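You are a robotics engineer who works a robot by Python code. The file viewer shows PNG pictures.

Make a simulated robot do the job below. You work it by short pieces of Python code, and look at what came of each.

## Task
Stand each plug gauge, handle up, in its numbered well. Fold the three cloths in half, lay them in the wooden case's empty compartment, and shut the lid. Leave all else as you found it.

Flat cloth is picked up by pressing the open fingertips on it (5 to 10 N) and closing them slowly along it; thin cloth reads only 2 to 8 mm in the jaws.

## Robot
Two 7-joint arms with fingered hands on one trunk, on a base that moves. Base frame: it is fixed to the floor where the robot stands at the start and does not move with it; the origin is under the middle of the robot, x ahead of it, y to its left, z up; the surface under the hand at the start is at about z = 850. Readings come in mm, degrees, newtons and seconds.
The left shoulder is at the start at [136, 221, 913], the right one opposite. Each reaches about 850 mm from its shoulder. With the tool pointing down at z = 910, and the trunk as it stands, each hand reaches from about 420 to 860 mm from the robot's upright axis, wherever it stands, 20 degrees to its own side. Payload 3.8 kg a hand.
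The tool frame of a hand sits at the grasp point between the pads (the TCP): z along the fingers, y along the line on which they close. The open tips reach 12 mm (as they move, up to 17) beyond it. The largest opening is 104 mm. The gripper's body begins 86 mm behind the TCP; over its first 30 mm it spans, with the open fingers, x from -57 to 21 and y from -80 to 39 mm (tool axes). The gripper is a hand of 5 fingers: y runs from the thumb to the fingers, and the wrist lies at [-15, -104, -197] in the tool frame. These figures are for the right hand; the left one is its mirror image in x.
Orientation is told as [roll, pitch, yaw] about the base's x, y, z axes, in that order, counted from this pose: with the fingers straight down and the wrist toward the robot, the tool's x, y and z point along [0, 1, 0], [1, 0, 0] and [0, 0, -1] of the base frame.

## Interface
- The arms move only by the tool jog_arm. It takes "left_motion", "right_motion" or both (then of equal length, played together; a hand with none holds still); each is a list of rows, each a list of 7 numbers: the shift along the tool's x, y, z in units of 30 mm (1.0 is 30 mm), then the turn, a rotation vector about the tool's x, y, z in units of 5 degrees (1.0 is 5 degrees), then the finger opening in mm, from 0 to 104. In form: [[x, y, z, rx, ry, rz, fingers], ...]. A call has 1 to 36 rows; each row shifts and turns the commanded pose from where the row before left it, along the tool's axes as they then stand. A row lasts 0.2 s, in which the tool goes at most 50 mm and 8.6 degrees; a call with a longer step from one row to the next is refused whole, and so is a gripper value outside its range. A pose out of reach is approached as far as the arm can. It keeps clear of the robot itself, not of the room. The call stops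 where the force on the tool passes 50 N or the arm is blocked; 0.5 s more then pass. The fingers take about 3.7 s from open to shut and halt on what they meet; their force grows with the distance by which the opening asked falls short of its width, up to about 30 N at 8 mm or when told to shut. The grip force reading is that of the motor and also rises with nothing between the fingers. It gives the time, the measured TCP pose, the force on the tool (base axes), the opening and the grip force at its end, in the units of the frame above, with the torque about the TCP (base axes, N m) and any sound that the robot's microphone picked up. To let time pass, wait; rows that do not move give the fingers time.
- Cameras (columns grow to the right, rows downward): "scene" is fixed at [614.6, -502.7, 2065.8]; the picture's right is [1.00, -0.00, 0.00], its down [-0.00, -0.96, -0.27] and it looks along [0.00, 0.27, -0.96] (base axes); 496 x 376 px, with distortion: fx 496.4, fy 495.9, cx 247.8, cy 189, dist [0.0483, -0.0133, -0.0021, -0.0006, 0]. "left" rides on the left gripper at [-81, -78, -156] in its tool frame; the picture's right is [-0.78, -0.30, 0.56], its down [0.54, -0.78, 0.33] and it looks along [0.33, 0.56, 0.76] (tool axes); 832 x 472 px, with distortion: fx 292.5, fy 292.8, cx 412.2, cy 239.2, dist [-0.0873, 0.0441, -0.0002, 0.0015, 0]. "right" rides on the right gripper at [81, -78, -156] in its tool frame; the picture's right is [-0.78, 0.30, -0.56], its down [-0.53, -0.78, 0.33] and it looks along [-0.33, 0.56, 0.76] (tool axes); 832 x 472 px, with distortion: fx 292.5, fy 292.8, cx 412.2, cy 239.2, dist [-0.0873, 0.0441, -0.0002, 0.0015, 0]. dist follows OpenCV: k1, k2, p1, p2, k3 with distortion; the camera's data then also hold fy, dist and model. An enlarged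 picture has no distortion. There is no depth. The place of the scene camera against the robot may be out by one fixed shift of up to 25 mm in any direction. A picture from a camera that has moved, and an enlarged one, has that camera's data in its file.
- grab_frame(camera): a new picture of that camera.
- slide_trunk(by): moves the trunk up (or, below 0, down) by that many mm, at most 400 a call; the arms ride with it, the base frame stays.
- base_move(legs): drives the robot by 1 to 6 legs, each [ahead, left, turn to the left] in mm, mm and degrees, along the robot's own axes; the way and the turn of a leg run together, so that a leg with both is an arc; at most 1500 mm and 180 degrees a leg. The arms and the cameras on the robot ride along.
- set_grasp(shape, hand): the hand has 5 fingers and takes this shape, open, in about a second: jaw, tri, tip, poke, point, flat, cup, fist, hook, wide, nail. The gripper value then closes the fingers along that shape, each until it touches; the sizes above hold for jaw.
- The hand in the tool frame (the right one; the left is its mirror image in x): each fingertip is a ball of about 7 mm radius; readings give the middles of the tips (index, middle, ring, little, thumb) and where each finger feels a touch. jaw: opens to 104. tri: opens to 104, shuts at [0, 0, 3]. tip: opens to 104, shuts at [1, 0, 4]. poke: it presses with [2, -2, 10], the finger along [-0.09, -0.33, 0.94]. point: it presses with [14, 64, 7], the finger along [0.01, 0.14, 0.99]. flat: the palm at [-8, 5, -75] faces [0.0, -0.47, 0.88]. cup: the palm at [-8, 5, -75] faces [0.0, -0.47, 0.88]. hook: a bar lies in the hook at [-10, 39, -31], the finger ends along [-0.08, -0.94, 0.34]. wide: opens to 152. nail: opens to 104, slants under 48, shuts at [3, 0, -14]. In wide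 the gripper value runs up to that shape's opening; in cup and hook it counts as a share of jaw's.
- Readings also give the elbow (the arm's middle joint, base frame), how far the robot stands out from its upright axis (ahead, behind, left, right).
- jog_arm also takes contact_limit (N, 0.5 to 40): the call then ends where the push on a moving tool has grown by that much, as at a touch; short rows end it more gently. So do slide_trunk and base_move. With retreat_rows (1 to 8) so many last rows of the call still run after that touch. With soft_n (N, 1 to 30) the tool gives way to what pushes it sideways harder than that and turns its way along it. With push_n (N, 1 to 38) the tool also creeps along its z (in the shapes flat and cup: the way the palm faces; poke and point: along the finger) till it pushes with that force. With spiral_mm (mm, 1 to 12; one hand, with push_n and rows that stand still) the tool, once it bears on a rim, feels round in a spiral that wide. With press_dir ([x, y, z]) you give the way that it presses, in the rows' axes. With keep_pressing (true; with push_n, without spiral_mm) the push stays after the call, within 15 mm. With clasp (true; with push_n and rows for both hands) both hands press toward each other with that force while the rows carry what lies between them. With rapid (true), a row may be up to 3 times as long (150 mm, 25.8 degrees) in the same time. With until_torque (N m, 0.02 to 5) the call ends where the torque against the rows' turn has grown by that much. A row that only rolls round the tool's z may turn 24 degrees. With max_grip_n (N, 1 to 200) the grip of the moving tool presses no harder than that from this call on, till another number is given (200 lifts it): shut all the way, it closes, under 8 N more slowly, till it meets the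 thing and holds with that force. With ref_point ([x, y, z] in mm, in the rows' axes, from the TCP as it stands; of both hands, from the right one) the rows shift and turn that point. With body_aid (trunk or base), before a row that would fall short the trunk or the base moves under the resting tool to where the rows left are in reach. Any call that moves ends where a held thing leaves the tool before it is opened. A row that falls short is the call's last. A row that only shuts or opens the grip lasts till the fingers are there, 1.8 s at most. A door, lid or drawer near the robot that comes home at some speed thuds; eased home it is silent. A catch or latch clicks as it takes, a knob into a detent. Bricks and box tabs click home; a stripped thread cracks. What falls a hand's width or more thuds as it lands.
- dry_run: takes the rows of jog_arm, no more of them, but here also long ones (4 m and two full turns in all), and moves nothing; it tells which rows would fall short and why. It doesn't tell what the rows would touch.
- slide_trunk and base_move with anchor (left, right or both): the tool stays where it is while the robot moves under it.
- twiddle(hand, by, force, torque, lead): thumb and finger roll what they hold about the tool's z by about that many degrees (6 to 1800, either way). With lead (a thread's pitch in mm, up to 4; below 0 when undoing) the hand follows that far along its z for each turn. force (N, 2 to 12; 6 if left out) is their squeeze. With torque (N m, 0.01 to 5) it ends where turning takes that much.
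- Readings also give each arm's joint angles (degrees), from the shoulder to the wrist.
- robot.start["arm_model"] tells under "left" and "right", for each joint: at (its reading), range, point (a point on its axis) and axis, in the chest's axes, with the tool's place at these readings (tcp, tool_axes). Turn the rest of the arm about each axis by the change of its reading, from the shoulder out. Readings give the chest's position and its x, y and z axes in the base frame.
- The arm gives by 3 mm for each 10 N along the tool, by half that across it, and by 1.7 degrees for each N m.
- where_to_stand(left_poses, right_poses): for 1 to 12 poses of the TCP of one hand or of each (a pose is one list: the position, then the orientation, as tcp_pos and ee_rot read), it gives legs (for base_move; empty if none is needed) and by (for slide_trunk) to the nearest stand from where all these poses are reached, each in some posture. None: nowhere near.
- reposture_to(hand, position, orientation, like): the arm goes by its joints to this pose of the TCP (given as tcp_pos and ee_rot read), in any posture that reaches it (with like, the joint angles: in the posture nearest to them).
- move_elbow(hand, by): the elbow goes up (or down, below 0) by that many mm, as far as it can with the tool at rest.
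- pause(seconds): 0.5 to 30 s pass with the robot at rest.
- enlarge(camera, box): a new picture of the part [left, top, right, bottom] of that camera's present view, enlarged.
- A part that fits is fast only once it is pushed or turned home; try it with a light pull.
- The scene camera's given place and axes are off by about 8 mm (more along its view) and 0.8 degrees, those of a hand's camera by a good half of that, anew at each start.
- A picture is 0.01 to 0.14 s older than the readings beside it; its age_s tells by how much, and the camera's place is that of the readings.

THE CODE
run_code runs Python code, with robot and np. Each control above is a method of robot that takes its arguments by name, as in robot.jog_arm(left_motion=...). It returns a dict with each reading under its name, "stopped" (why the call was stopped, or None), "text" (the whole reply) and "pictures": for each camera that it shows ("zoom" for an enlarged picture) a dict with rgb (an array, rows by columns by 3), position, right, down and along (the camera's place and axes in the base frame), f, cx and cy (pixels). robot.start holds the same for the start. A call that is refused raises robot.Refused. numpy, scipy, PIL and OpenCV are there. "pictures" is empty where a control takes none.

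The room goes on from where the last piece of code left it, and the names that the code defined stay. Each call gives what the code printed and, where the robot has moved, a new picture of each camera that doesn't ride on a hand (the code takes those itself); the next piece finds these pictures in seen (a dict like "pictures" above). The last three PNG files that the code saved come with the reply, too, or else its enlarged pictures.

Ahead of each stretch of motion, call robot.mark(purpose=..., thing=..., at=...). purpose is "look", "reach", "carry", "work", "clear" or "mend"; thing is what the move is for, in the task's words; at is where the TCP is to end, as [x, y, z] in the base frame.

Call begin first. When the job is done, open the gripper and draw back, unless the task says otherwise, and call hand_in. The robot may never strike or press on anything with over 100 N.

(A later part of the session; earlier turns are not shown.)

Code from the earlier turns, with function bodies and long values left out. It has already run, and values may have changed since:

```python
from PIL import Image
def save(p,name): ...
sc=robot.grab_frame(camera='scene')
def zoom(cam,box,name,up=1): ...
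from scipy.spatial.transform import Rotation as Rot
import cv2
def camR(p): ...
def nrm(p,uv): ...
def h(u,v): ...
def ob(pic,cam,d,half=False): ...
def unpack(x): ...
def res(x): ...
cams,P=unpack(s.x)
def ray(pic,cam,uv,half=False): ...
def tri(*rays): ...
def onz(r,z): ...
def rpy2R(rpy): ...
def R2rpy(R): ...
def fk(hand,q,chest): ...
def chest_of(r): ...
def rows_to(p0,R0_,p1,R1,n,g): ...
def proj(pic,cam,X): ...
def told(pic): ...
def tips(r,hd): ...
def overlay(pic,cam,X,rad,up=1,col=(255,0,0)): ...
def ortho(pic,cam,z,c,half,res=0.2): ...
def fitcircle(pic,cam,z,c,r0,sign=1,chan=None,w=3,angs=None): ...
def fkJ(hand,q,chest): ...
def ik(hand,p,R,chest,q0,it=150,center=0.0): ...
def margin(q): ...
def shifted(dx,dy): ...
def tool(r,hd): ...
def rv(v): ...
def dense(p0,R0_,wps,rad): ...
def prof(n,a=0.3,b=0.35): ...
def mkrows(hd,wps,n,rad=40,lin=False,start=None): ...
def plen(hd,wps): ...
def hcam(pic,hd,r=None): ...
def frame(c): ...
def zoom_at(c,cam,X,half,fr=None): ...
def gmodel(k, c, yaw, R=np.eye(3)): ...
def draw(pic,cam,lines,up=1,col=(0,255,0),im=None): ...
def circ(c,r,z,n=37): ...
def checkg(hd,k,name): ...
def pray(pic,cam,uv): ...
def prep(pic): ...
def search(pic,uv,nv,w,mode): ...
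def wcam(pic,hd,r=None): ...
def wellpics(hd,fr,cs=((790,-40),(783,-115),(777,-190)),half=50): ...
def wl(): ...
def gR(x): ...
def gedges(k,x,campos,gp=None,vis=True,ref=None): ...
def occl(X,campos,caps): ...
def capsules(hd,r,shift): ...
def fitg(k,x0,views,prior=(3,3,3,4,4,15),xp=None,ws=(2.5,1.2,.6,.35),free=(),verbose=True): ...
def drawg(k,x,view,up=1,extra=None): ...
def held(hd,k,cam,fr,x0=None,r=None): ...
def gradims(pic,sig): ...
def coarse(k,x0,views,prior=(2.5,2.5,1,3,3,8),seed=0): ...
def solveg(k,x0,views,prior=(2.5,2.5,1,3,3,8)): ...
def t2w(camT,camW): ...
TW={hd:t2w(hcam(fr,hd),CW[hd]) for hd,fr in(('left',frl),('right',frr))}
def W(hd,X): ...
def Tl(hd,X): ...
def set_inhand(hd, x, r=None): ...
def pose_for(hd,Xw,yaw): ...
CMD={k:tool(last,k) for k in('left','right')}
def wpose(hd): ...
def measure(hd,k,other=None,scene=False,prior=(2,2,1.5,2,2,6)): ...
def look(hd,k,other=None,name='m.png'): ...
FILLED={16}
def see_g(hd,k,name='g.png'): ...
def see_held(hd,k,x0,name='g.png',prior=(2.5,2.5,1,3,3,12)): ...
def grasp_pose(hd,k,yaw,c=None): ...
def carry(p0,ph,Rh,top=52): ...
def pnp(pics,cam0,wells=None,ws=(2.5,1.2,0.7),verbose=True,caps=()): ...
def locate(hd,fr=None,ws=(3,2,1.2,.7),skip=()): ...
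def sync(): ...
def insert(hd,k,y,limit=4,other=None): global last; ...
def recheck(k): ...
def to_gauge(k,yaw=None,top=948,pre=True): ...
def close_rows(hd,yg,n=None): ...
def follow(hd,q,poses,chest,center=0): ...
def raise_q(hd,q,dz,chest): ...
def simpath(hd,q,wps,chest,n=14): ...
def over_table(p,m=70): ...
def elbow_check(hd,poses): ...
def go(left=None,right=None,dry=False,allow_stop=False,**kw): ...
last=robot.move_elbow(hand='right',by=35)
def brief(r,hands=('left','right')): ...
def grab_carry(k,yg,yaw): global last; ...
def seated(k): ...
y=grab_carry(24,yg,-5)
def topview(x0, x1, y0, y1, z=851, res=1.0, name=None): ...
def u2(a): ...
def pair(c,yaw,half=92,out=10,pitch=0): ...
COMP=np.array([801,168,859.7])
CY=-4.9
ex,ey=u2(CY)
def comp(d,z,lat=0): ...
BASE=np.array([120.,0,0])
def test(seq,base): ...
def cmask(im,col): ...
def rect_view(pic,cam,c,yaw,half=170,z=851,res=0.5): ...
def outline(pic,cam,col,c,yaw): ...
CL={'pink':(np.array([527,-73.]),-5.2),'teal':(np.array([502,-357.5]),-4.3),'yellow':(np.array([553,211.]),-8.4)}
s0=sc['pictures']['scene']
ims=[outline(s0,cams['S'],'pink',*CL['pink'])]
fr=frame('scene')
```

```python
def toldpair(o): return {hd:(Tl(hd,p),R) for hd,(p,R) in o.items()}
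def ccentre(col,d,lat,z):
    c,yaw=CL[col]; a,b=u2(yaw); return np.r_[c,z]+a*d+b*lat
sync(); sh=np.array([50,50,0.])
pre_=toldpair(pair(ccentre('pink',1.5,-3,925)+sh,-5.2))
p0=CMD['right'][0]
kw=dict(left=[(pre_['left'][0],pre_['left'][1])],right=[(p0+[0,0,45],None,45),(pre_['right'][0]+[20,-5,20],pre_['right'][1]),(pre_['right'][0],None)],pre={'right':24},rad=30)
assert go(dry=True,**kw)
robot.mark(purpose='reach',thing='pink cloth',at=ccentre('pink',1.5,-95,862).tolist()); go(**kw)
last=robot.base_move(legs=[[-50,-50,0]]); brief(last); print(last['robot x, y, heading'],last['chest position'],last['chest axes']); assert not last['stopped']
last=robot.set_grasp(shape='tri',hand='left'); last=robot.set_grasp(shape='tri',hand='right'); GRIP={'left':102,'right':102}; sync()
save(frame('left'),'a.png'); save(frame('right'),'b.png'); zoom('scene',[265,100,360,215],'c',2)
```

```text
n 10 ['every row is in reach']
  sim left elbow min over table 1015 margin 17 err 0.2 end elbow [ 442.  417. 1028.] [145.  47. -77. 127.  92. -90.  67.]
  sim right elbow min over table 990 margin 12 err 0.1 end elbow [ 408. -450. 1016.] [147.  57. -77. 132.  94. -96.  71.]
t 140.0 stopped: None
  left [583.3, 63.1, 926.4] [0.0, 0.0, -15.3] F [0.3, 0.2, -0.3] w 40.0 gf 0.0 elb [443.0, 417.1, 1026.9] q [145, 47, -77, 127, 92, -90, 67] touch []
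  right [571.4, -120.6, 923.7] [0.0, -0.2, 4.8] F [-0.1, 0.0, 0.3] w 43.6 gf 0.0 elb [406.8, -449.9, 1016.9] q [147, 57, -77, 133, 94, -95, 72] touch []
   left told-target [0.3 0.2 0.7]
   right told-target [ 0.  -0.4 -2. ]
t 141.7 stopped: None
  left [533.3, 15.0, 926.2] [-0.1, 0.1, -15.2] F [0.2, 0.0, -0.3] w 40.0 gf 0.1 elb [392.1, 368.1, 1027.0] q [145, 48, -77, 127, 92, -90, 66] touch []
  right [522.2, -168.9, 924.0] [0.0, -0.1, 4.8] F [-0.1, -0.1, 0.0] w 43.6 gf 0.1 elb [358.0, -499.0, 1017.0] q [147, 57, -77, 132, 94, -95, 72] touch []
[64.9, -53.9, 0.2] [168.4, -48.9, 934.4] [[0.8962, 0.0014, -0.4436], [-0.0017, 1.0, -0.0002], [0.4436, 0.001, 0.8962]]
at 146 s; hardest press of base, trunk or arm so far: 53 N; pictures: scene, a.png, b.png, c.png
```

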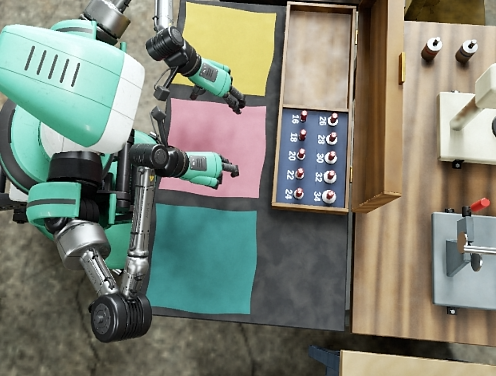

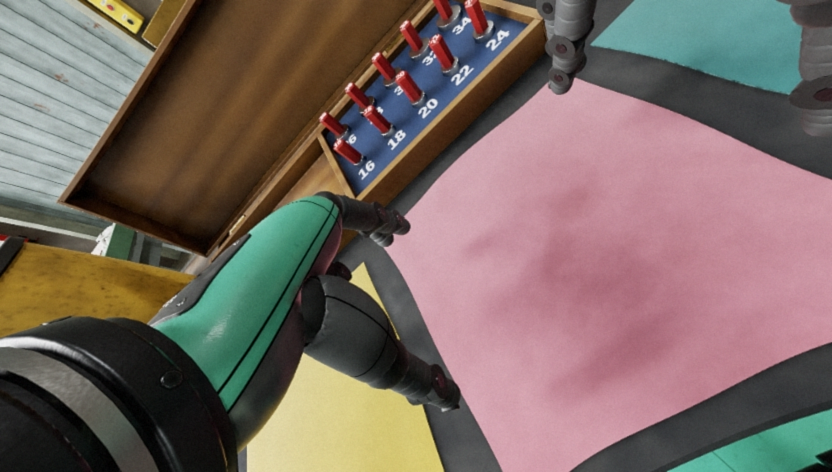

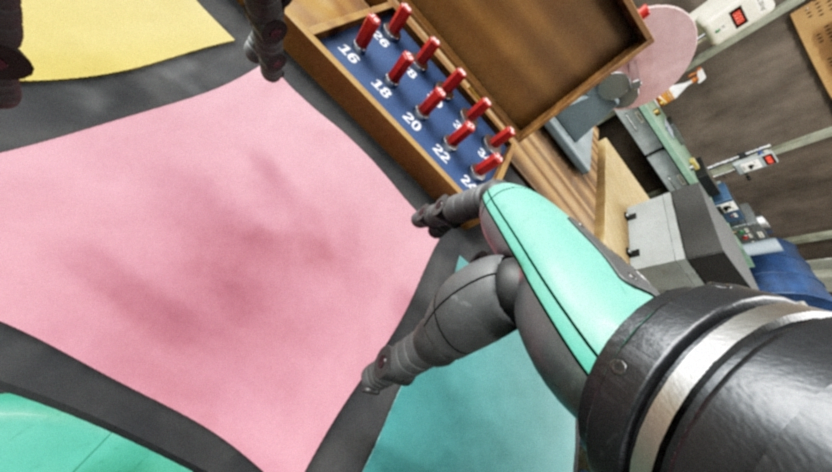

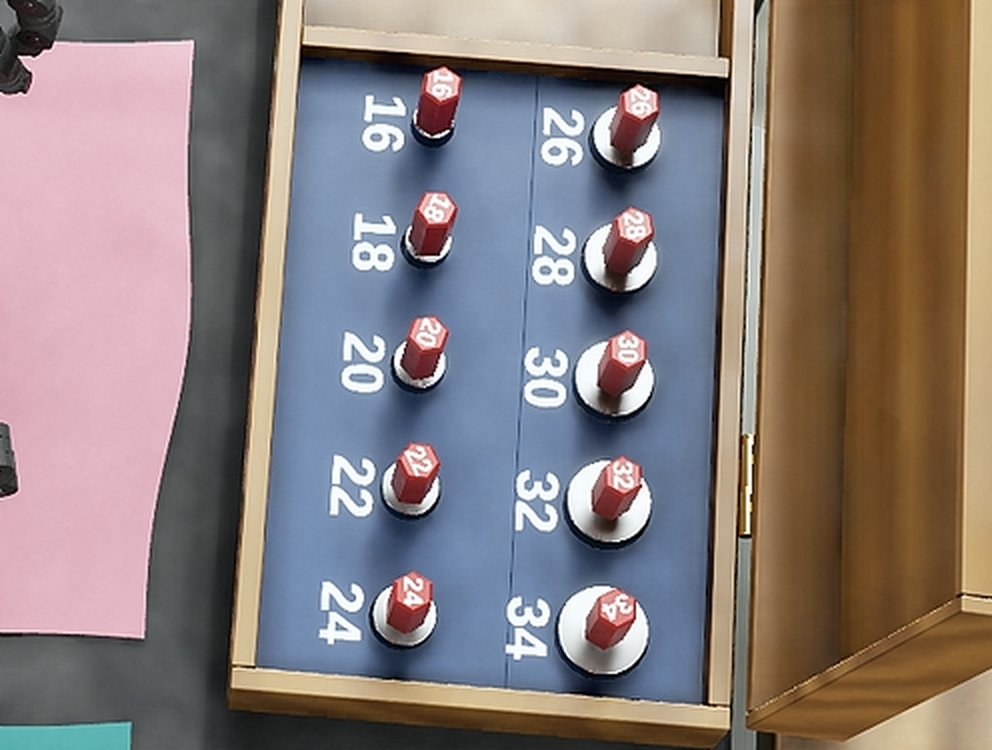

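```python
for hd in('left','right'):
    locate(hd); p=tool(last,hd)[0]; print(hd,W(hd,p)-p)
tg=toldpair(pair(ccentre('pink',1.5,-3,866),-5.2))
kw=dict(left=[(*tg['left'],44)],right=[(*tg['right'],44)],n=11)
assert go(dry=True,**kw)
robot.mark(purpose='reach',thing='pink cloth',at=tg['right'][0].tolist()); go(**kw)
print(last['left_fingertips'],last['right_fingertips'])
r=robot.jog_arm(left_motion=[[0]*6+[44]]*4,right_motion=[[0]*6+[44]]*4,push_n=7); last=r; print(r['text']); sync()
save(frame('left'),'a.png'); save(frame('right'),'b.png')
```

```text
pnp [-1.22, -0.91, -0.4, -0.13, -0.2, -0.03] n [0, 0, 0] [438, 389, 435] med mm 0.038
left [ 2.9  0.9 -0.8]
pnp [-0.83, 0.65, 0.66, 0.05, 0.0, 0.01] n [0, 0, 0] [409, 373, 459] med mm 0.063
right [-1.4  3.5  0.4]
n 11 ['every row is in reach']
  sim left elbow min over table 1004 margin 10 err 0.1 end elbow [ 394.  378. 1004.] [140.  50. -82. 134.  84. -86.  71.]
  sim right elbow min over table 994 margin 4 err 0.1 end elbow [ 355. -510.  994.] [142.  60. -82. 140.  86. -91.  75.]
t 153.5 stopped: None
  left [534.0, 14.1, 866.7] [-0.1, 0.1, -15.2] F [0.2, -0.2, -0.1] w 43.9 gf 0.0 elb [396.0, 376.9, 1000.9] q [139, 50, -80, 134, 84, -86, 71] touch []
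  right [522.0, -169.9, 866.9] [-0.1, -0.1, 4.8] F [-0.2, 0.2, 0.5] w 42.6 gf 0.0 elb [357.0, -509.1, 993.1] q [141, 60, -80, 140, 86, -91, 75] touch []
   left told-target [ 0.2 -0.6  0.4]
   right told-target [0.  0.3 0.8]
[[-9.1, 29.0, 3.6], [9.1, 28.7, 3.5], [25.2, -6.9, -54.6], [35.8, -7.2, -61.8], [-0.3, -29.4, 2.6]] [[8.5, 28.8, 4.0], [-9.0, 29.5, 4.0], [-24.7, -6.9, -55.4], [-36.7, -7.5, -61.6], [-0.5, -30.0, 2.8]]
clock: 154.8
left_tcp_pos: [534.3, 13.9, 864.7]
left_ee_rot: [-0.2, -0.5, -15.2]
left_contact_force: [0.5, 0.3, 8.1]
left_mean force: [0.58, 0.34, 5.69]
left_wrist_torque: [0.0, -0.1, -0.02]
left_width: 44.6
left_finger_force: 0.1
left_shape: tri
left_fingertips: [[-9.1, 29.0, 3.6], [9.1, 28.7, 3.5], [25.2, -6.9, -54.6], [35.8, -7.2, -61.8], [-0.3, -29.4, 2.6]]
left_joint angles: [138.1, 50.1, -80.6, 134.2, 83.2, -85.8, 70.9]
left_elbow: [396.1, 378.1, 999.9]
right_tcp_pos: [522.1, -170.0, 863.5]
right_ee_rot: [0.0, -0.2, 4.8]
right_contact_force: [0.4, -0.2, 7.7]
right_mean force: [0.25, -0.15, 5.03]
right_wrist_torque: [0.0, 0.07, 0.03]
right_width: 43.9
right_finger_force: 0.1
right_shape: tri
right_fingertips: [[8.5, 28.8, 4.0], [-9.0, 29.5, 4.0], [-24.7, -6.9, -55.4], [-36.7, -7.5, -61.6], [-0.5, -30.0, 2.8]]
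right_joint angles: [140.3, 60.4, -80.6, 140.0, 84.9, -90.9, 75.1]
right_elbow: [356.9, -509.1, 991.0]
left joints allow a turn about the tool's z of: [220.0, -120.0]
right joints allow a turn about the tool's z of: [110.0, -230.0]
trunk travel left (down, up): [-35.0, 421.0]
robot x, y, heading: [64.9, -53.9, 0.2]
stands out: [530.0, 370.0, 480.0, 520.0]
chest position: [167.0, -48.9, 934.8]
chest axes: [[0.897, 0.0015, -0.442], [-0.0017, 1.0, -0.0001], [0.442, 0.0008, 0.897]]
hardest press of base, trunk or arm so far: 53 N
stops so far: 2
at 155 s; hardest press of base, trunk or arm so far: 53 N; pictures: scene, a.png, b.png
```

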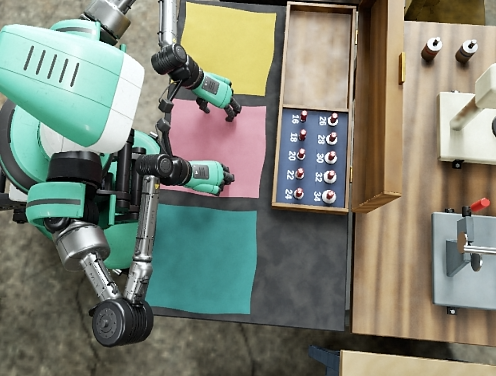

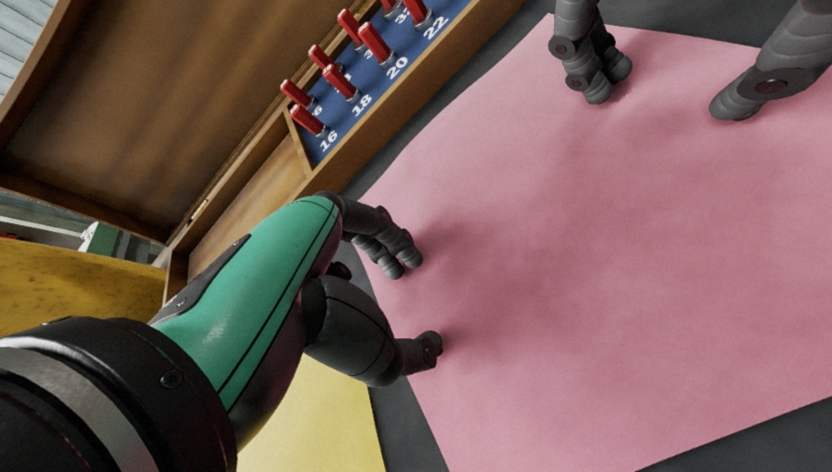

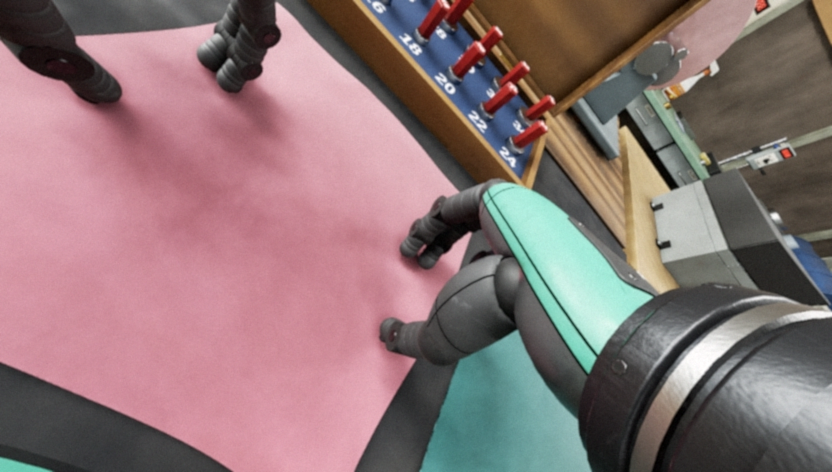

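```python
def pinch(col,g0=44,push=7,n=12):
    global last
    robot.mark(purpose='work',thing=col+' cloth (pinch its middle line)',at=last['right_tcp_pos'])
    rows=[[0]*6+[float(g)] for g in np.linspace(g0,0,n+1)[1:]]+[[0]*7]*2
    last=robot.jog_arm(left_motion=rows,right_motion=rows,push_n=push,max_grip_n=25); GRIP.update(left=0,right=0); sync(); brief(last)
    print(last['left_fingertips'],last['right_fingertips'])
pinch('pink')
save(frame('left'),'a.png'); save(frame('right'),'b.png'); topview(360,720,-240,100,res=.5,name='c.png');
```

```text
t 156.0 stopped: stopped in row 2 (left hand): the held thing left the tool; the commanded pose is now the measured one
  left [536.0, 13.4, 865.3] [-0.3, -0.6, -15.1] F [0.0, -0.1, 0.2] w 33.5 gf 0.0 elb [395.9, 377.2, 999.9] q [138, 50, -80, 134, 83, -86, 71] touch []
  right [524.0, -169.6, 863.9] [0.1, -0.4, 4.7] F [1.0, 0.2, 1.6] w 35.1 gf 0.1 elb [356.9, -509.1, 991.0] q [140, 60, -80, 140, 85, -91, 75] touch []
[[-8.7, 24.5, 4.3], [8.0, 25.0, 4.1], [24.1, -7.3, -56.7], [36.7, -8.3, -61.9], [0.2, -25.2, 3.0]] [[7.3, 25.5, 3.9], [-8.8, 25.4, 3.6], [-24.7, -6.9, -55.4], [-36.4, -7.3, -61.5], [0.0, -23.1, 3.3]]
at 157 s; hardest press of base, trunk or arm so far: 53 N; pictures: scene, a.png, b.png, c.png
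```

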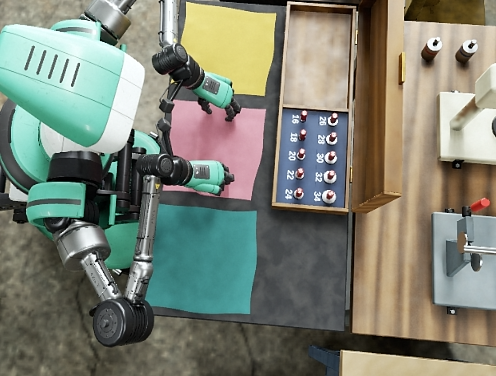

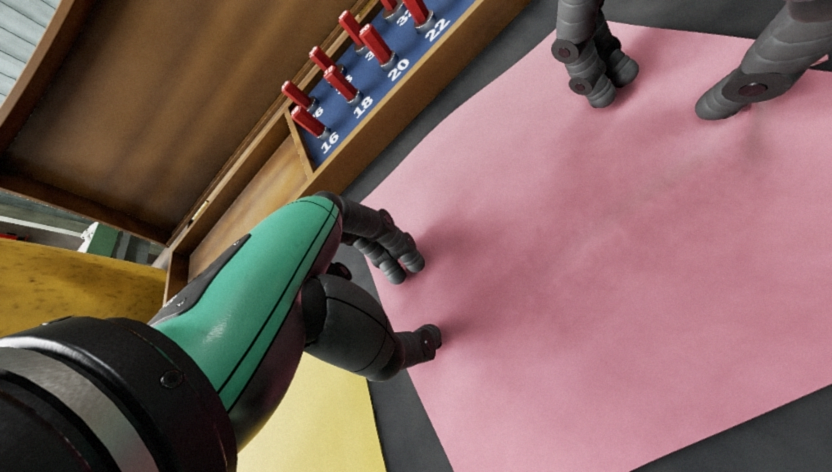

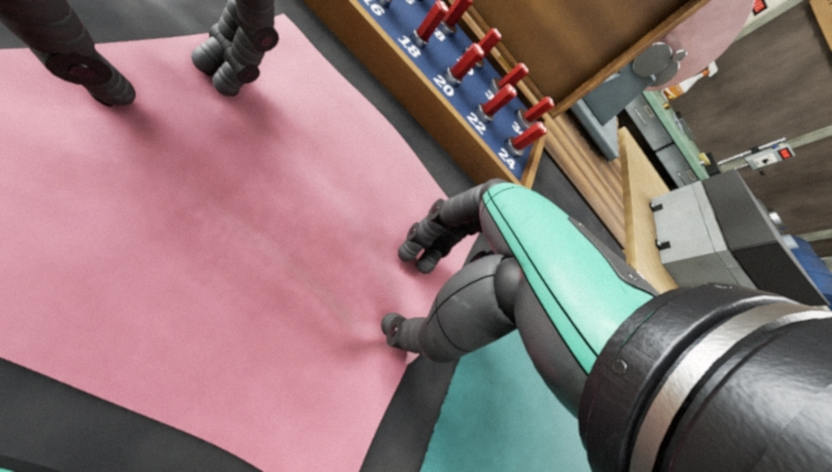

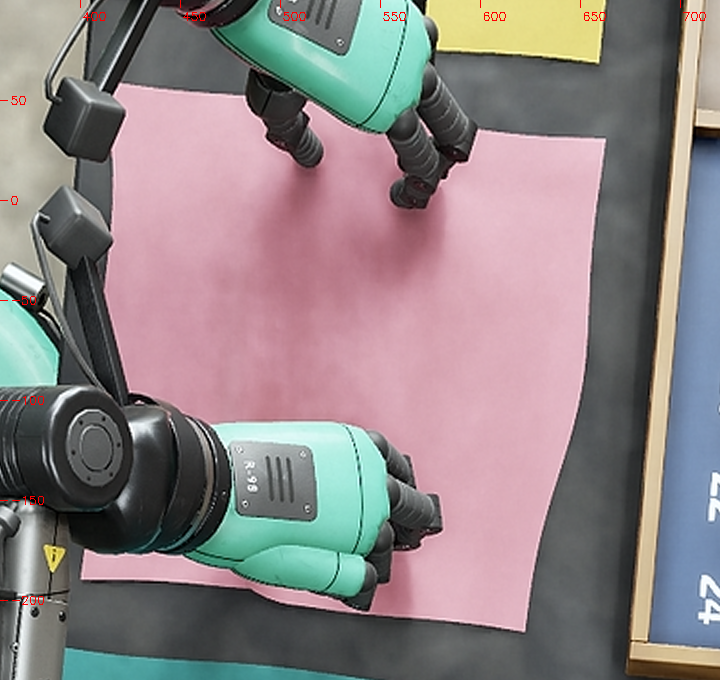

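```python
def hzoom(c,X,half,name):
    fr=frame(c); cT=hcam(fr,c); cam=(W(c,cT[0]),TW[c][0]@cT[1]); z=zoom_at(c,cam,np.array(X,float),half,fr); 
    if name: save(z,name)
    return z,cam
hzoom('left',[500,-170,855],60,'a.png'); hzoom('right',[520,14,855],60,'b.png'); hzoom('right',[480,-150,855],80,'c.png')
print(last['text'])
```

```text
clock: 156.0
left_tcp_pos: [536.0, 13.4, 865.3]
left_ee_rot: [-0.3, -0.6, -15.1]
left_contact_force: [0.0, -0.1, 0.2]
left_mean force: [3.52, -1.3, 5.65]
left_wrist_torque: [-0.01, 0.01, 0.0]
left_width: 33.5
left_finger_force: 0.0
left_shape: tri
left_fingertips: [[-8.7, 24.5, 4.3], [8.0, 25.0, 4.1], [24.1, -7.3, -56.7], [36.7, -8.3, -61.9], [0.2, -25.2, 3.0]]
left_joint angles: [138.2, 50.0, -80.4, 134.1, 83.2, -85.9, 70.9]
left_elbow: [395.9, 377.2, 999.9]
right_tcp_pos: [524.0, -169.6, 863.9]
right_ee_rot: [0.1, -0.4, 4.7]
right_contact_force: [1.0, 0.2, 1.6]
right_mean force: [1.16, 0.71, 5.84]
right_wrist_torque: [0.03, -0.03, 0.01]
right_width: 35.1
right_finger_force: 0.1
right_shape: tri
right_fingertips: [[7.3, 25.5, 3.9], [-8.8, 25.4, 3.6], [-24.7, -6.9, -55.4], [-36.4, -7.3, -61.5], [0.0, -23.1, 3.3]]
right_joint angles: [140.4, 60.4, -80.5, 140.0, 84.7, -90.8, 75.3]
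right_elbow: [356.9, -509.1, 991.0]
left joints allow a turn about the tool's z of: [220.0, -120.0]
right joints allow a turn about the tool's z of: [110.0, -230.0]
trunk travel left (down, up): [-35.0, 421.0]
robot x, y, heading: [64.9, -53.9, 0.2]
stands out: [530.0, 370.0, 480.0, 520.0]
chest position: [168.1, -49.1, 934.6]
chest axes: [[0.8962, 0.0015, -0.4437], [-0.0018, 1.0, -0.0001], [0.4437, 0.0009, 0.8962]]
hardest press of base, trunk or arm so far: 53 N
stops so far: 2
stopped in row 2 (left hand): the held thing left the tool; the commanded pose is now the measured one
at 157 s; hardest press of base, trunk or arm so far: 53 N; pictures: a.png, b.png, c.png
```

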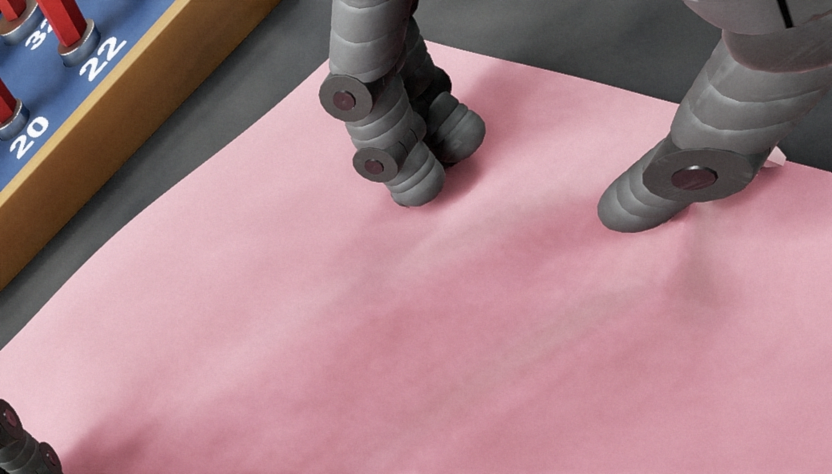

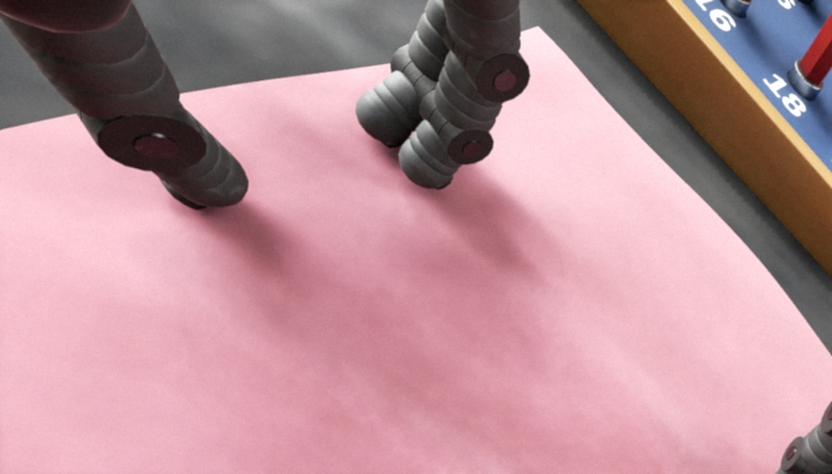

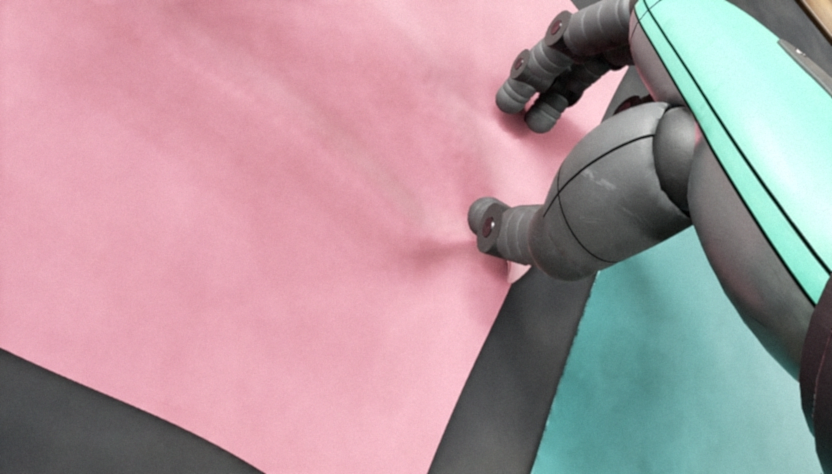

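```python
def wc(c,fr): cT=hcam(fr,c); return (W(c,cT[0]),TW[c][0]@cT[1])
def outline_all(col,c,yaw,name='a.png',z=851.5):
    ims=[];ms=[]
    zs=zoom_at('scene',cams['S'],np.r_[c[:2],851],175)
    views=[(zs,cams['S'])]+[(f,wc(h_,f)) for h_,f in(('left',frame('left')),('right',frame('right')))]
    for pic,cam in views:
        im,g=rect_view(pic,cam,c,yaw,half=160,z=z,res=.6); im=im.copy(); m=cmask(im,col); ms.append(m)
        for v in(-125,0,125):
            i=int(np.argmin(abs(g-v))); im[::4,i]=(0,255,0); im[i,::4]=(0,255,0)
        ex_,ey_=u2(yaw)
        for hd in('left','right'):
            for t in tips(last,hd)[[0,1,4]]:
                q=W(hd,t)-np.r_[c[:2],0]; cv2.circle(im,(int((q@ex_+160)/.6),int((160-q@ey_)/.6)),4,(255,255,0),-1)
        ims.append(im)
    m=ms[0]|ms[1]|ms[2]
    for lat in(110,92,46,0,-46,-92,-110):
        i=np.where(m[np.argmin(abs(-g-lat))])[0]
        if len(i): print(col,'lat',lat,'near %.1f far %.1f mid %.1f'%(g[i[0]],g[i[-1]],(g[i[0]]+g[i[-1]])/2))
    for d in(-100,0,100):
        i=np.where(m[:,np.argmin(abs(g-d))])[0]
        if len(i): print('   d',d,'left %.1f right %.1f'%(-g[i[0]],-g[i[-1]]))
    Image.fromarray(np.hstack(ims)).save(name)
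outline_all('pink',*CL['pink'])
```

```text
pink lat 110 near -115.6 far 123.8 mid 4.1
pink lat 92 near -118.6 far 125.6 mid 3.5
pink lat 46 near -116.2 far 123.8 mid 3.8
pink lat 0 near -116.8 far 125.6 mid 4.4
pink lat -46 near -113.2 far 120.2 mid 3.5
pink lat -92 near -107.8 far 111.2 mid 1.7
pink lat -110 near -100.0 far 109.4 mid 4.7
   d -100 left 118.6 right -126.2
   d 0 left 119.2 right -131.0
   d 100 left 112.6 right -132.8
at 157 s; hardest press of base, trunk or arm so far: 53 N; pictures: a.png
```

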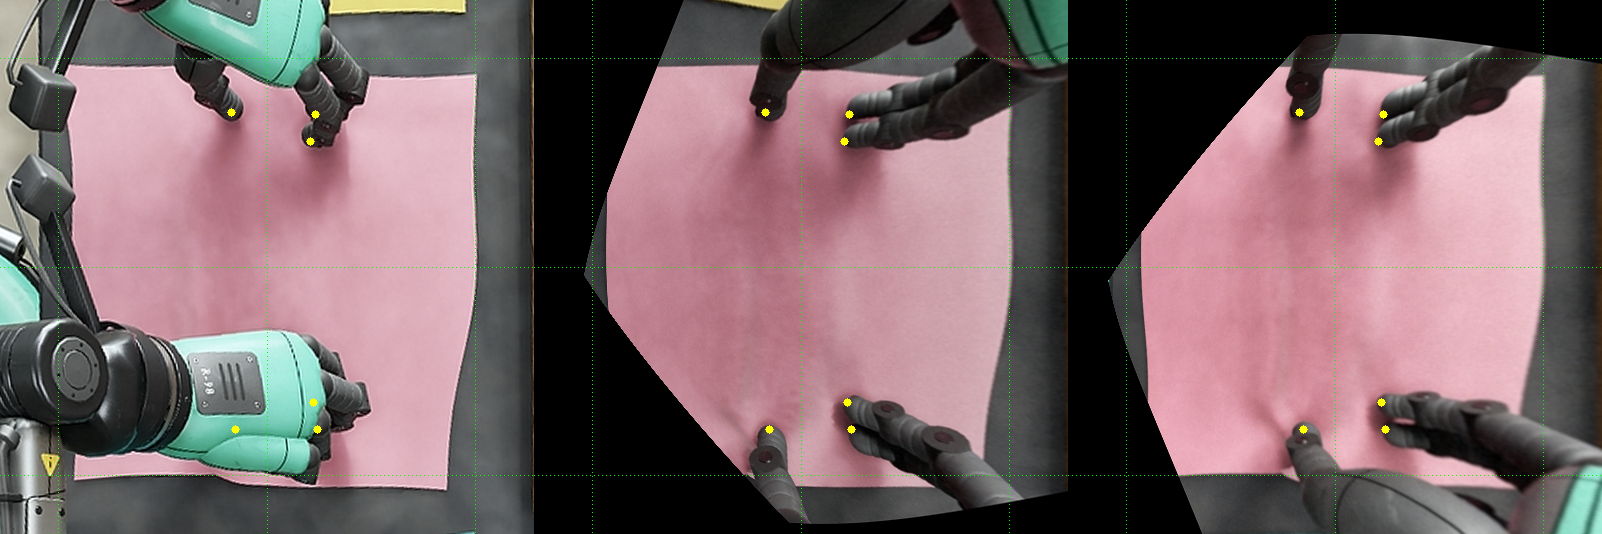

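```python
sync(); a_,b_=u2(-5.2)
pl=CMD['left'][0];pr=CMD['right'][0]
robot.mark(purpose='mend',thing='pink cloth (re-centre the pinch)',at=(pr-a_*7).tolist())
go(left=[(pl+[0,0,8],None),(pl+[0,0,9],None,56),(pl+[0,0,2],None)],right=[(pr+[0,0,12],None),(pr+[0,0,13]-a_*7,None,56),(pr+[0,0,2.5]-a_*7,None)],n=9,rad=4,lin=True) if False else None
def rowsB(hd,steps):
    R=CMD[hd][1]; return [[float(v) for v in R.T@np.array(d,float)/30]+[0,0,0,g] for d,g in steps]
L_=[([0,0,5],34),([0,0,3],40),([0,0,0],46),([0,0,0],52),([0,0,0],56),([0,0,-4],56),([0,0,-2.5],56)]
R_=[([0,0,8],35),([0,0,5],40),(-a_*3,46),(-a_*3,52),(-a_*1,56),([0,0,-7],56),([0,0,-4.5],56)]
last=robot.jog_arm(left_motion=rowsB('left',L_),right_motion=rowsB('right',R_)); GRIP.update(left=56,right=56); sync(); brief(last)
outline_all('pink',*CL['pink'])
```

```text
t 158.7 stopped: None
  left [536.5, 13.4, 866.7] [-0.3, -0.5, -15.1] F [0.0, -0.1, -0.2] w 54.5 gf 0.1 elb [395.9, 377.2, 999.9] q [138, 50, -80, 134, 83, -86, 71] touch []
  right [517.3, -168.5, 864.0] [0.1, -0.4, 4.8] F [-0.2, -0.2, 0.6] w 56.2 gf 0.0 elb [357.1, -510.2, 990.2] q [140, 60, -80, 141, 85, -92, 76] touch []
pink lat 110 near -114.4 far 123.2 mid 4.4
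pink lat 92 near -118.6 far 124.4 mid 2.9
pink lat 46 near -116.8 far 125.0 mid 4.1
pink lat 0 near -117.4 far 126.2 mid 4.4
pink lat -46 near -114.4 far 120.2 mid 2.9
pink lat -92 near -113.8 far 111.8 mid -1.0
pink lat -110 near -107.2 far 110.6 mid 1.7
   d -100 left 118.6 right -126.2
   d 0 left 119.2 right -132.2
   d 100 left 113.8 right -132.8
at 159 s; hardest press of base, trunk or arm so far: 53 N; pictures: scene, a.png
```

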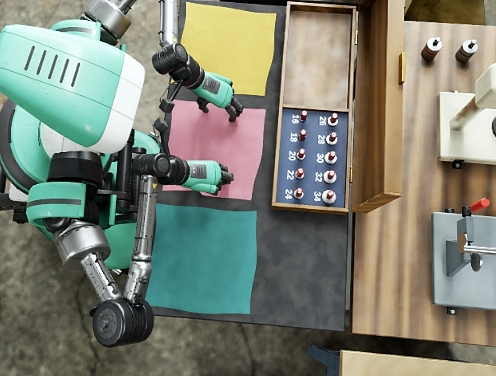

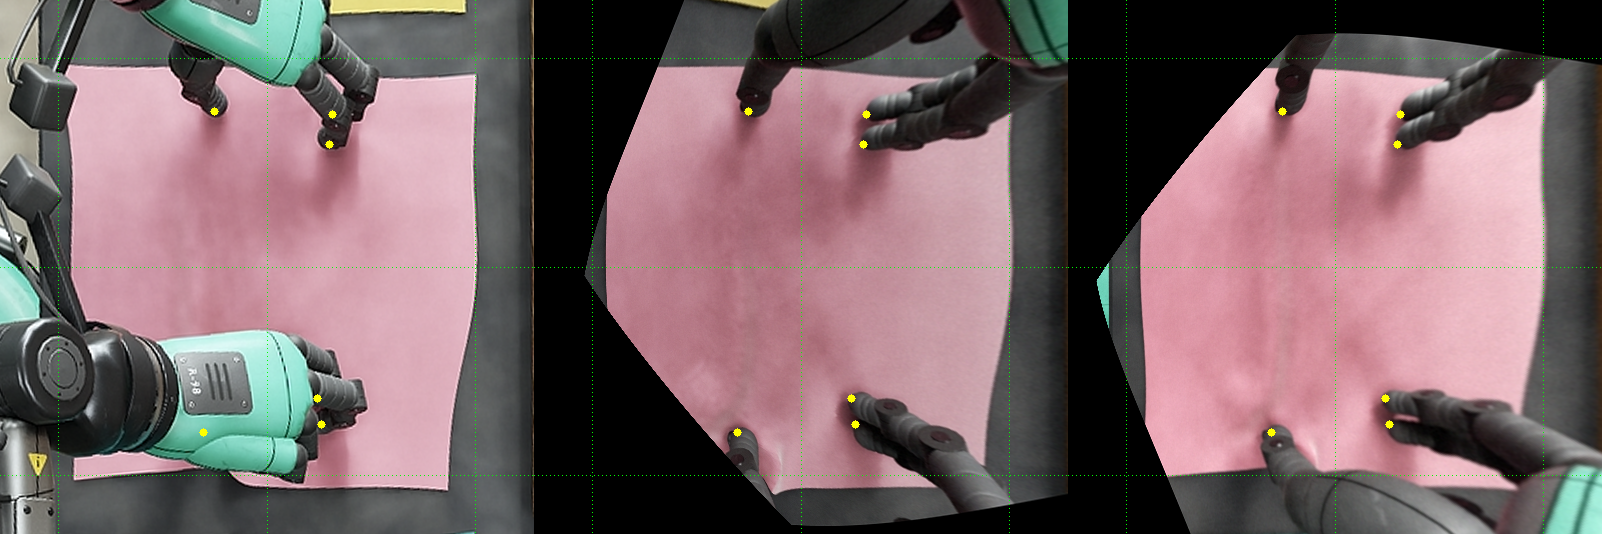

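```python
def press(g,push=6,n=4):
    global last
    last=robot.jog_arm(left_motion=[[0]*6+[g]]*n,right_motion=[[0]*6+[g]]*n,push_n=push); brief(last); print(last['left_wrist_torque'],last['right_wrist_torque'])
def pinch(col,g0,g1=0,n=12):
    global last
    rows=[[0]*6+[float(g)] for g in np.linspace(g0,g1,n+1)[1:]]
    last=robot.jog_arm(left_motion=rows,right_motion=rows,max_grip_n=25); GRIP.update(left=g1,right=g1); brief(last)
    print(last['left_fingertips'],last['right_fingertips'])
robot.mark(purpose='work',thing='pink cloth (pinch its middle line)',at=last['right_tcp_pos'])
press(56); pinch('pink',56)
outline_all('pink',*CL['pink']); save(frame('left'),'b.png'); save(frame('right'),'c.png')
```

```text
t 159.7 stopped: None
  left [536.3, 13.4, 864.9] [-0.3, -0.6, -15.1] F [0.4, 0.0, 7.7] w 54.9 gf 0.0 elb [396.9, 377.2, 998.0] q [138, 50, -80, 134, 83, -86, 71] touch []
  right [516.9, -168.7, 863.6] [0.1, -0.4, 4.7] F [0.5, -0.1, 5.6] w 56.6 gf 0.0 elb [357.1, -510.2, 990.2] q [140, 60, -80, 141, 85, -91, 76] touch []
[0.07, 0.07, 0.02] [-0.02, 0.07, 0.03]
t 164.2 stopped: stopped in row 5 (right hand): the held thing left the tool; the commanded pose is now the measured one
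  left [536.1, 13.2, 865.2] [-0.5, -0.8, -15.1] F [0.6, -0.2, 2.4] w 34.8 gf 0.1 elb [395.9, 378.1, 998.0] q [138, 50, -80, 134, 83, -86, 71] touch []
  right [517.1, -168.7, 864.1] [0.1, -0.4, 4.7] F [1.6, 0.2, 2.5] w 34.6 gf 0.0 elb [357.1, -510.2, 990.2] q [140, 60, -79, 141, 85, -92, 76] touch []
[[-8.8, 28.2, 5.2], [9.0, 23.8, 4.3], [25.2, -7.7, -55.3], [37.0, -7.7, -61.1], [-0.2, -25.7, 3.0]] [[9.0, 26.6, 3.3], [-9.1, 24.2, 4.2], [-25.1, -7.3, -55.9], [-36.5, -7.8, -62.1], [0.3, -25.8, 3.2]]
pink lat 110 near -116.2 far 119.6 mid 1.7
pink lat 92 near -118.0 far 122.6 mid 2.3
pink lat 46 near -112.6 far 121.4 mid 4.4
pink lat 0 near -110.2 far 123.8 mid 6.8
pink lat -46 near -101.2 far 118.4 mid 8.6
pink lat -92 near -92.8 far 109.4 mid 8.3
pink lat -110 near -90.4 far 108.8 mid 9.2
   d -100 left 115.6 right -51.2
   d 0 left 118.0 right -125.0
   d 100 left 113.8 right -131.6
at 164 s; hardest press of base, trunk or arm so far: 53 N; pictures: scene, a.png, b.png, c.png
```

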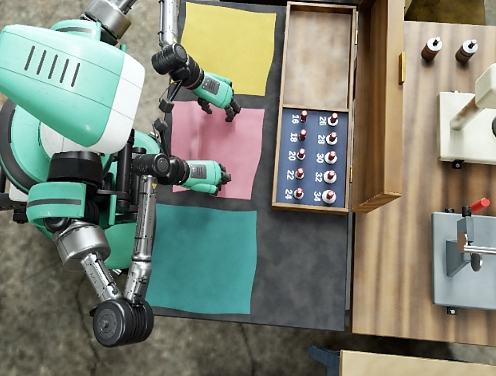

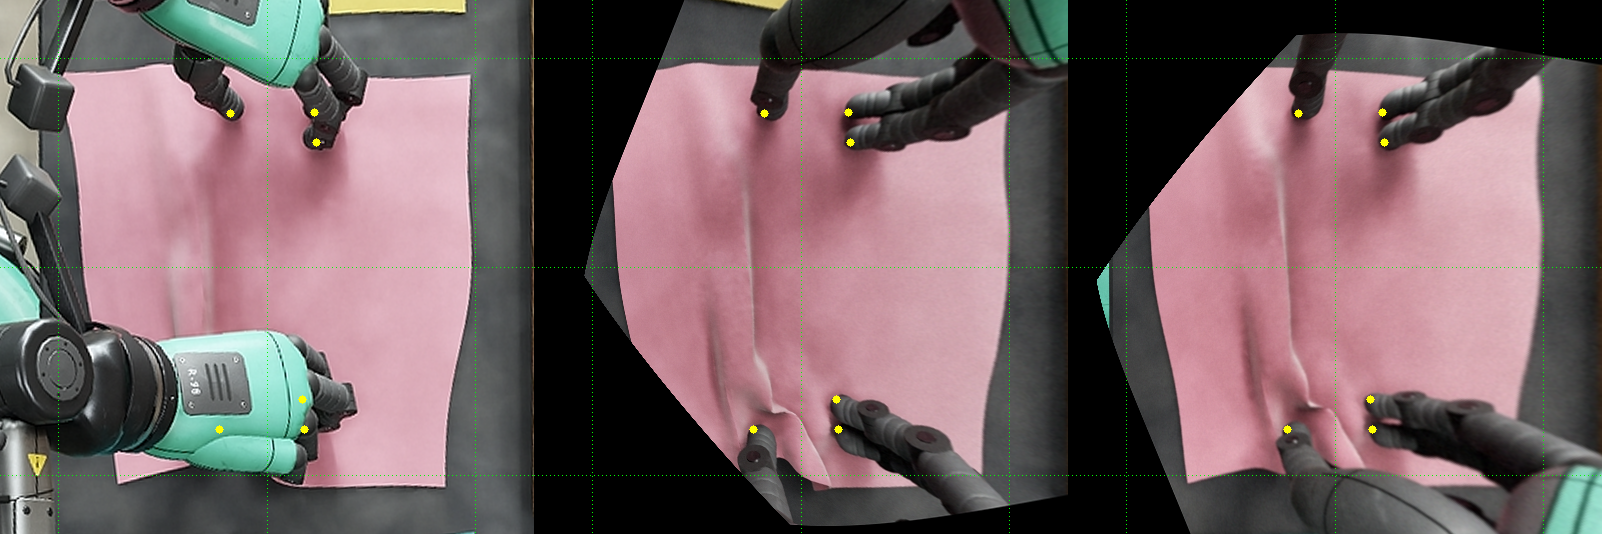

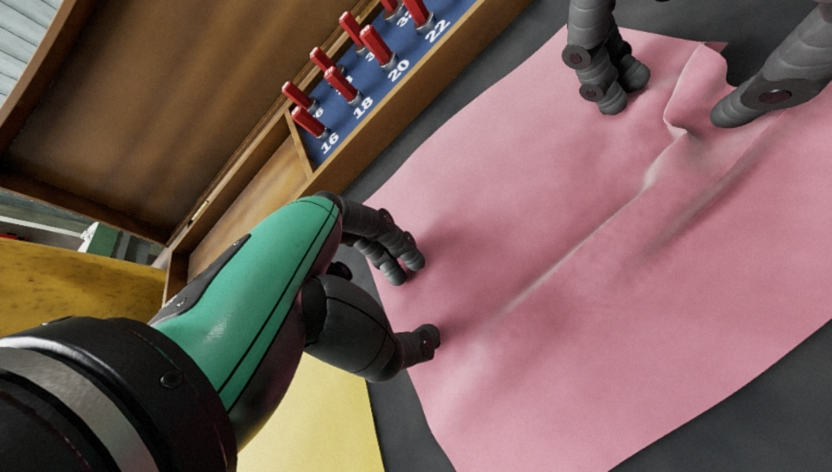

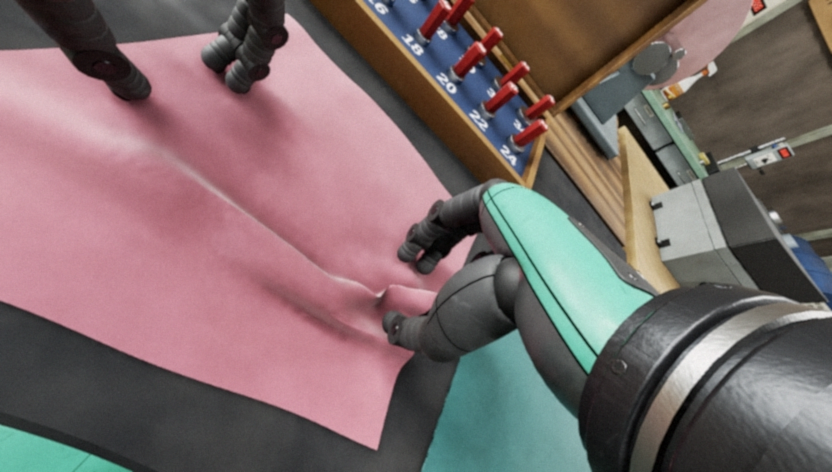

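```python
rows=[[0]*6+[34.5]]*2+[[0]*7]*8
last=robot.jog_arm(left_motion=rows,right_motion=rows,push_n=6,max_grip_n=200); GRIP.update(left=0,right=0); sync(); brief(last); print(last['left_fingertips'],last['right_fingertips'])
outline_all('pink',*CL['pink']); save(frame('left'),'b.png'); save(frame('right'),'c.png')
```

```text
t 167.5 stopped: stopped in row 3 (left hand): the held thing left the tool; the commanded pose is now the measured one
  left [536.6, 13.5, 864.9] [-0.4, -0.8, -15.1] F [0.6, 1.4, 4.2] w 0.0 gf 0.0 elb [396.9, 378.0, 998.0] q [137, 50, -80, 134, 83, -86, 71] touch []
  right [517.7, -169.4, 864.1] [0.1, -0.7, 4.6] F [0.9, -1.1, 2.9] w 0.0 gf 30.1 elb [357.2, -509.9, 989.2] q [140, 61, -79, 141, 85, -92, 76] touch []
[[-9.9, 0.9, 3.0], [8.9, 0.6, 4.4], [25.5, -7.1, -56.4], [36.0, -7.9, -62.0], [0.6, -8.0, 2.1]] [[8.8, 1.1, 3.7], [-8.6, 0.2, 2.1], [-25.5, -6.4, -63.3], [-37.1, -5.8, -69.0], [2.0, -10.6, 2.5]]
pink lat 110 near -115.6 far 116.6 mid 0.5
pink lat 92 near -118.0 far 120.2 mid 1.1
pink lat 46 near -112.6 far 117.2 mid 2.3
pink lat 0 near -110.2 far 121.4 mid 5.6
pink lat -46 near -101.8 far 115.4 mid 6.8
pink lat -92 near -92.8 far 107.6 mid 7.4
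pink lat -110 near -91.0 far 105.8 mid 7.4
   d -100 left 115.6 right -54.2
   d 0 left 109.0 right -81.2
   d 100 left 112.6 right -133.4
at 167 s; hardest press of base, trunk or arm so far: 53 N; pictures: scene, a.png, b.png, c.png
```

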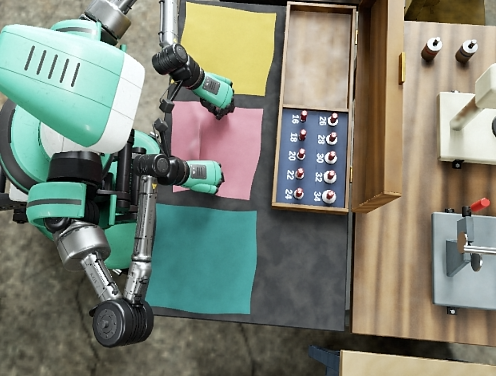

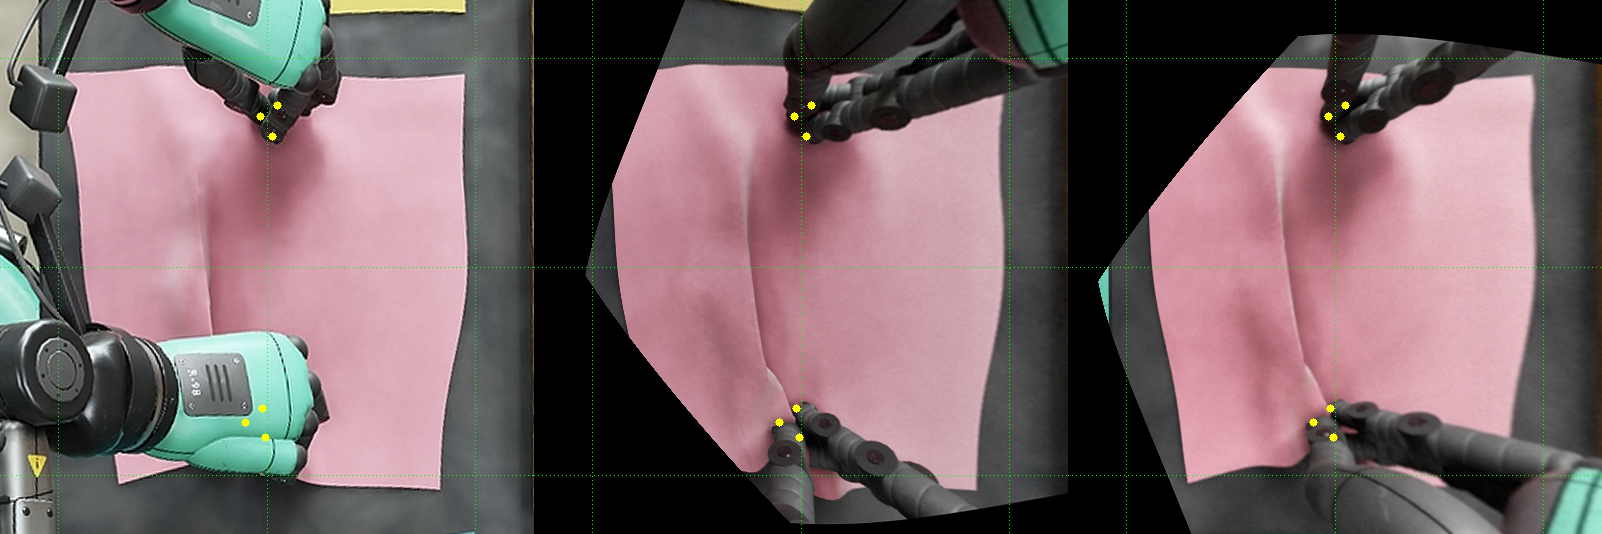

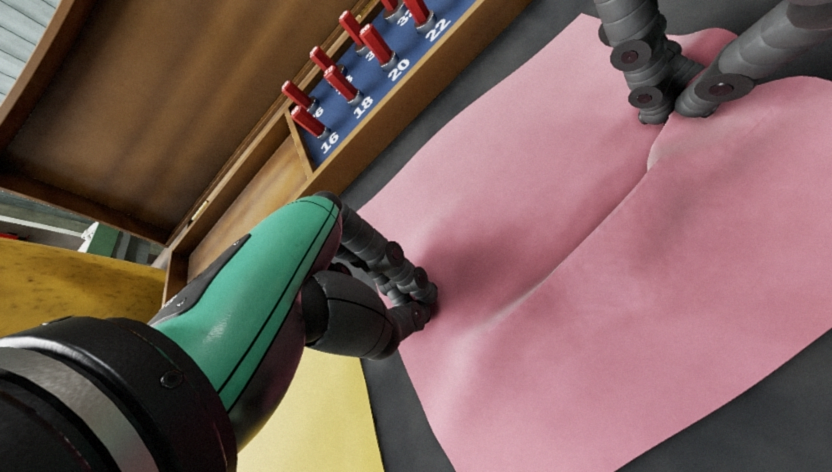

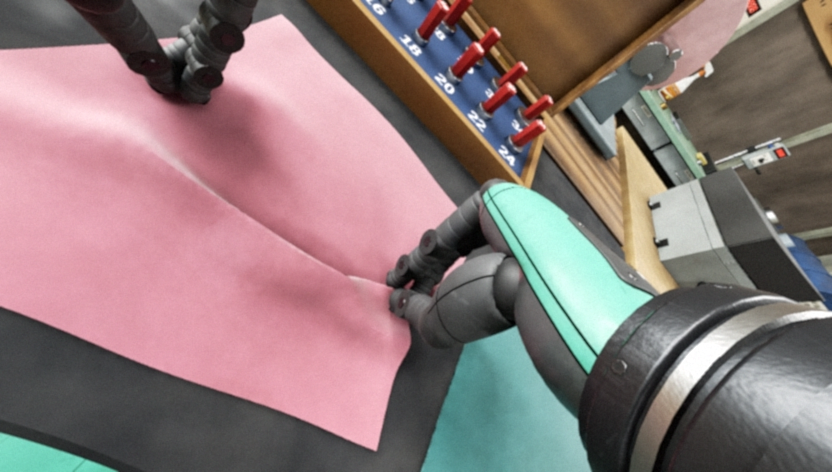

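```python
pl=W('left',tool(last,'left')[0]); pr=W('right',tool(last,'right')[0]); print(pl,pr)
hzoom('right',pl-[0,0,5],25,'a.png'); hzoom('left',pr-[0,0,5],40,'b.png')
z=zoom_at('scene',cams['S'],pl+[-20,-20,0],70); Image.fromarray(z['rgb']).resize((992,750),Image.LANCZOS).save('c.png')
print(last['text'])
```

```text
[539.1  14.3 864.1] [ 516.3 -166.3  864.5]
clock: 167.5
left_tcp_pos: [536.6, 13.5, 864.9]
left_ee_rot: [-0.4, -0.8, -15.1]
left_contact_force: [0.6, 1.4, 4.2]
left_mean force: [-0.15, 0.01, 5.31]
left_wrist_torque: [0.05, 0.02, -0.01]
left_width: 0.0
left_finger_force: 0.0
left_shape: tri
left_fingertips: [[-9.9, 0.9, 3.0], [8.9, 0.6, 4.4], [25.5, -7.1, -56.4], [36.0, -7.9, -62.0], [0.6, -8.0, 2.1]]
left_joint angles: [137.4, 50.1, -80.0, 134.2, 82.6, -85.9, 70.9]
left_elbow: [396.9, 378.0, 998.0]
right_tcp_pos: [517.7, -169.4, 864.1]
right_ee_rot: [0.1, -0.7, 4.6]
right_contact_force: [0.9, -1.1, 2.9]
right_mean force: [0.15, -0.03, 5.36]
right_wrist_torque: [0.0, 0.0, 0.0]
right_width: 0.0
right_finger_force: 30.1
right_shape: tri
right_fingertips: [[8.8, 1.1, 3.7], [-8.6, 0.2, 2.1], [-25.5, -6.4, -63.3], [-37.1, -5.8, -69.0], [2.0, -10.6, 2.5]]
right_joint angles: [139.8, 60.6, -79.3, 141.1, 84.9, -91.5, 76.2]
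right_elbow: [357.2, -509.9, 989.2]
left joints allow a turn about the tool's z of: [220.0, -120.0]
right joints allow a turn about the tool's z of: [110.0, -230.0]
trunk travel left (down, up): [-35.0, 421.0]
robot x, y, heading: [65.0, -53.8, 0.2]
stands out: [520.0, 370.0, 480.0, 520.0]
chest position: [167.7, -49.1, 934.8]
chest axes: [[0.8966, 0.0016, -0.4428], [-0.0018, 1.0, -0.0001], [0.4428, 0.0009, 0.8966]]
hardest press of base, trunk or arm so far: 53 N
stops so far: 2
stopped in row 3 (left hand): the held thing left the tool; the commanded pose is now the measured one
at 167 s; hardest press of base, trunk or arm so far: 53 N; pictures: a.png, b.png, c.png
```

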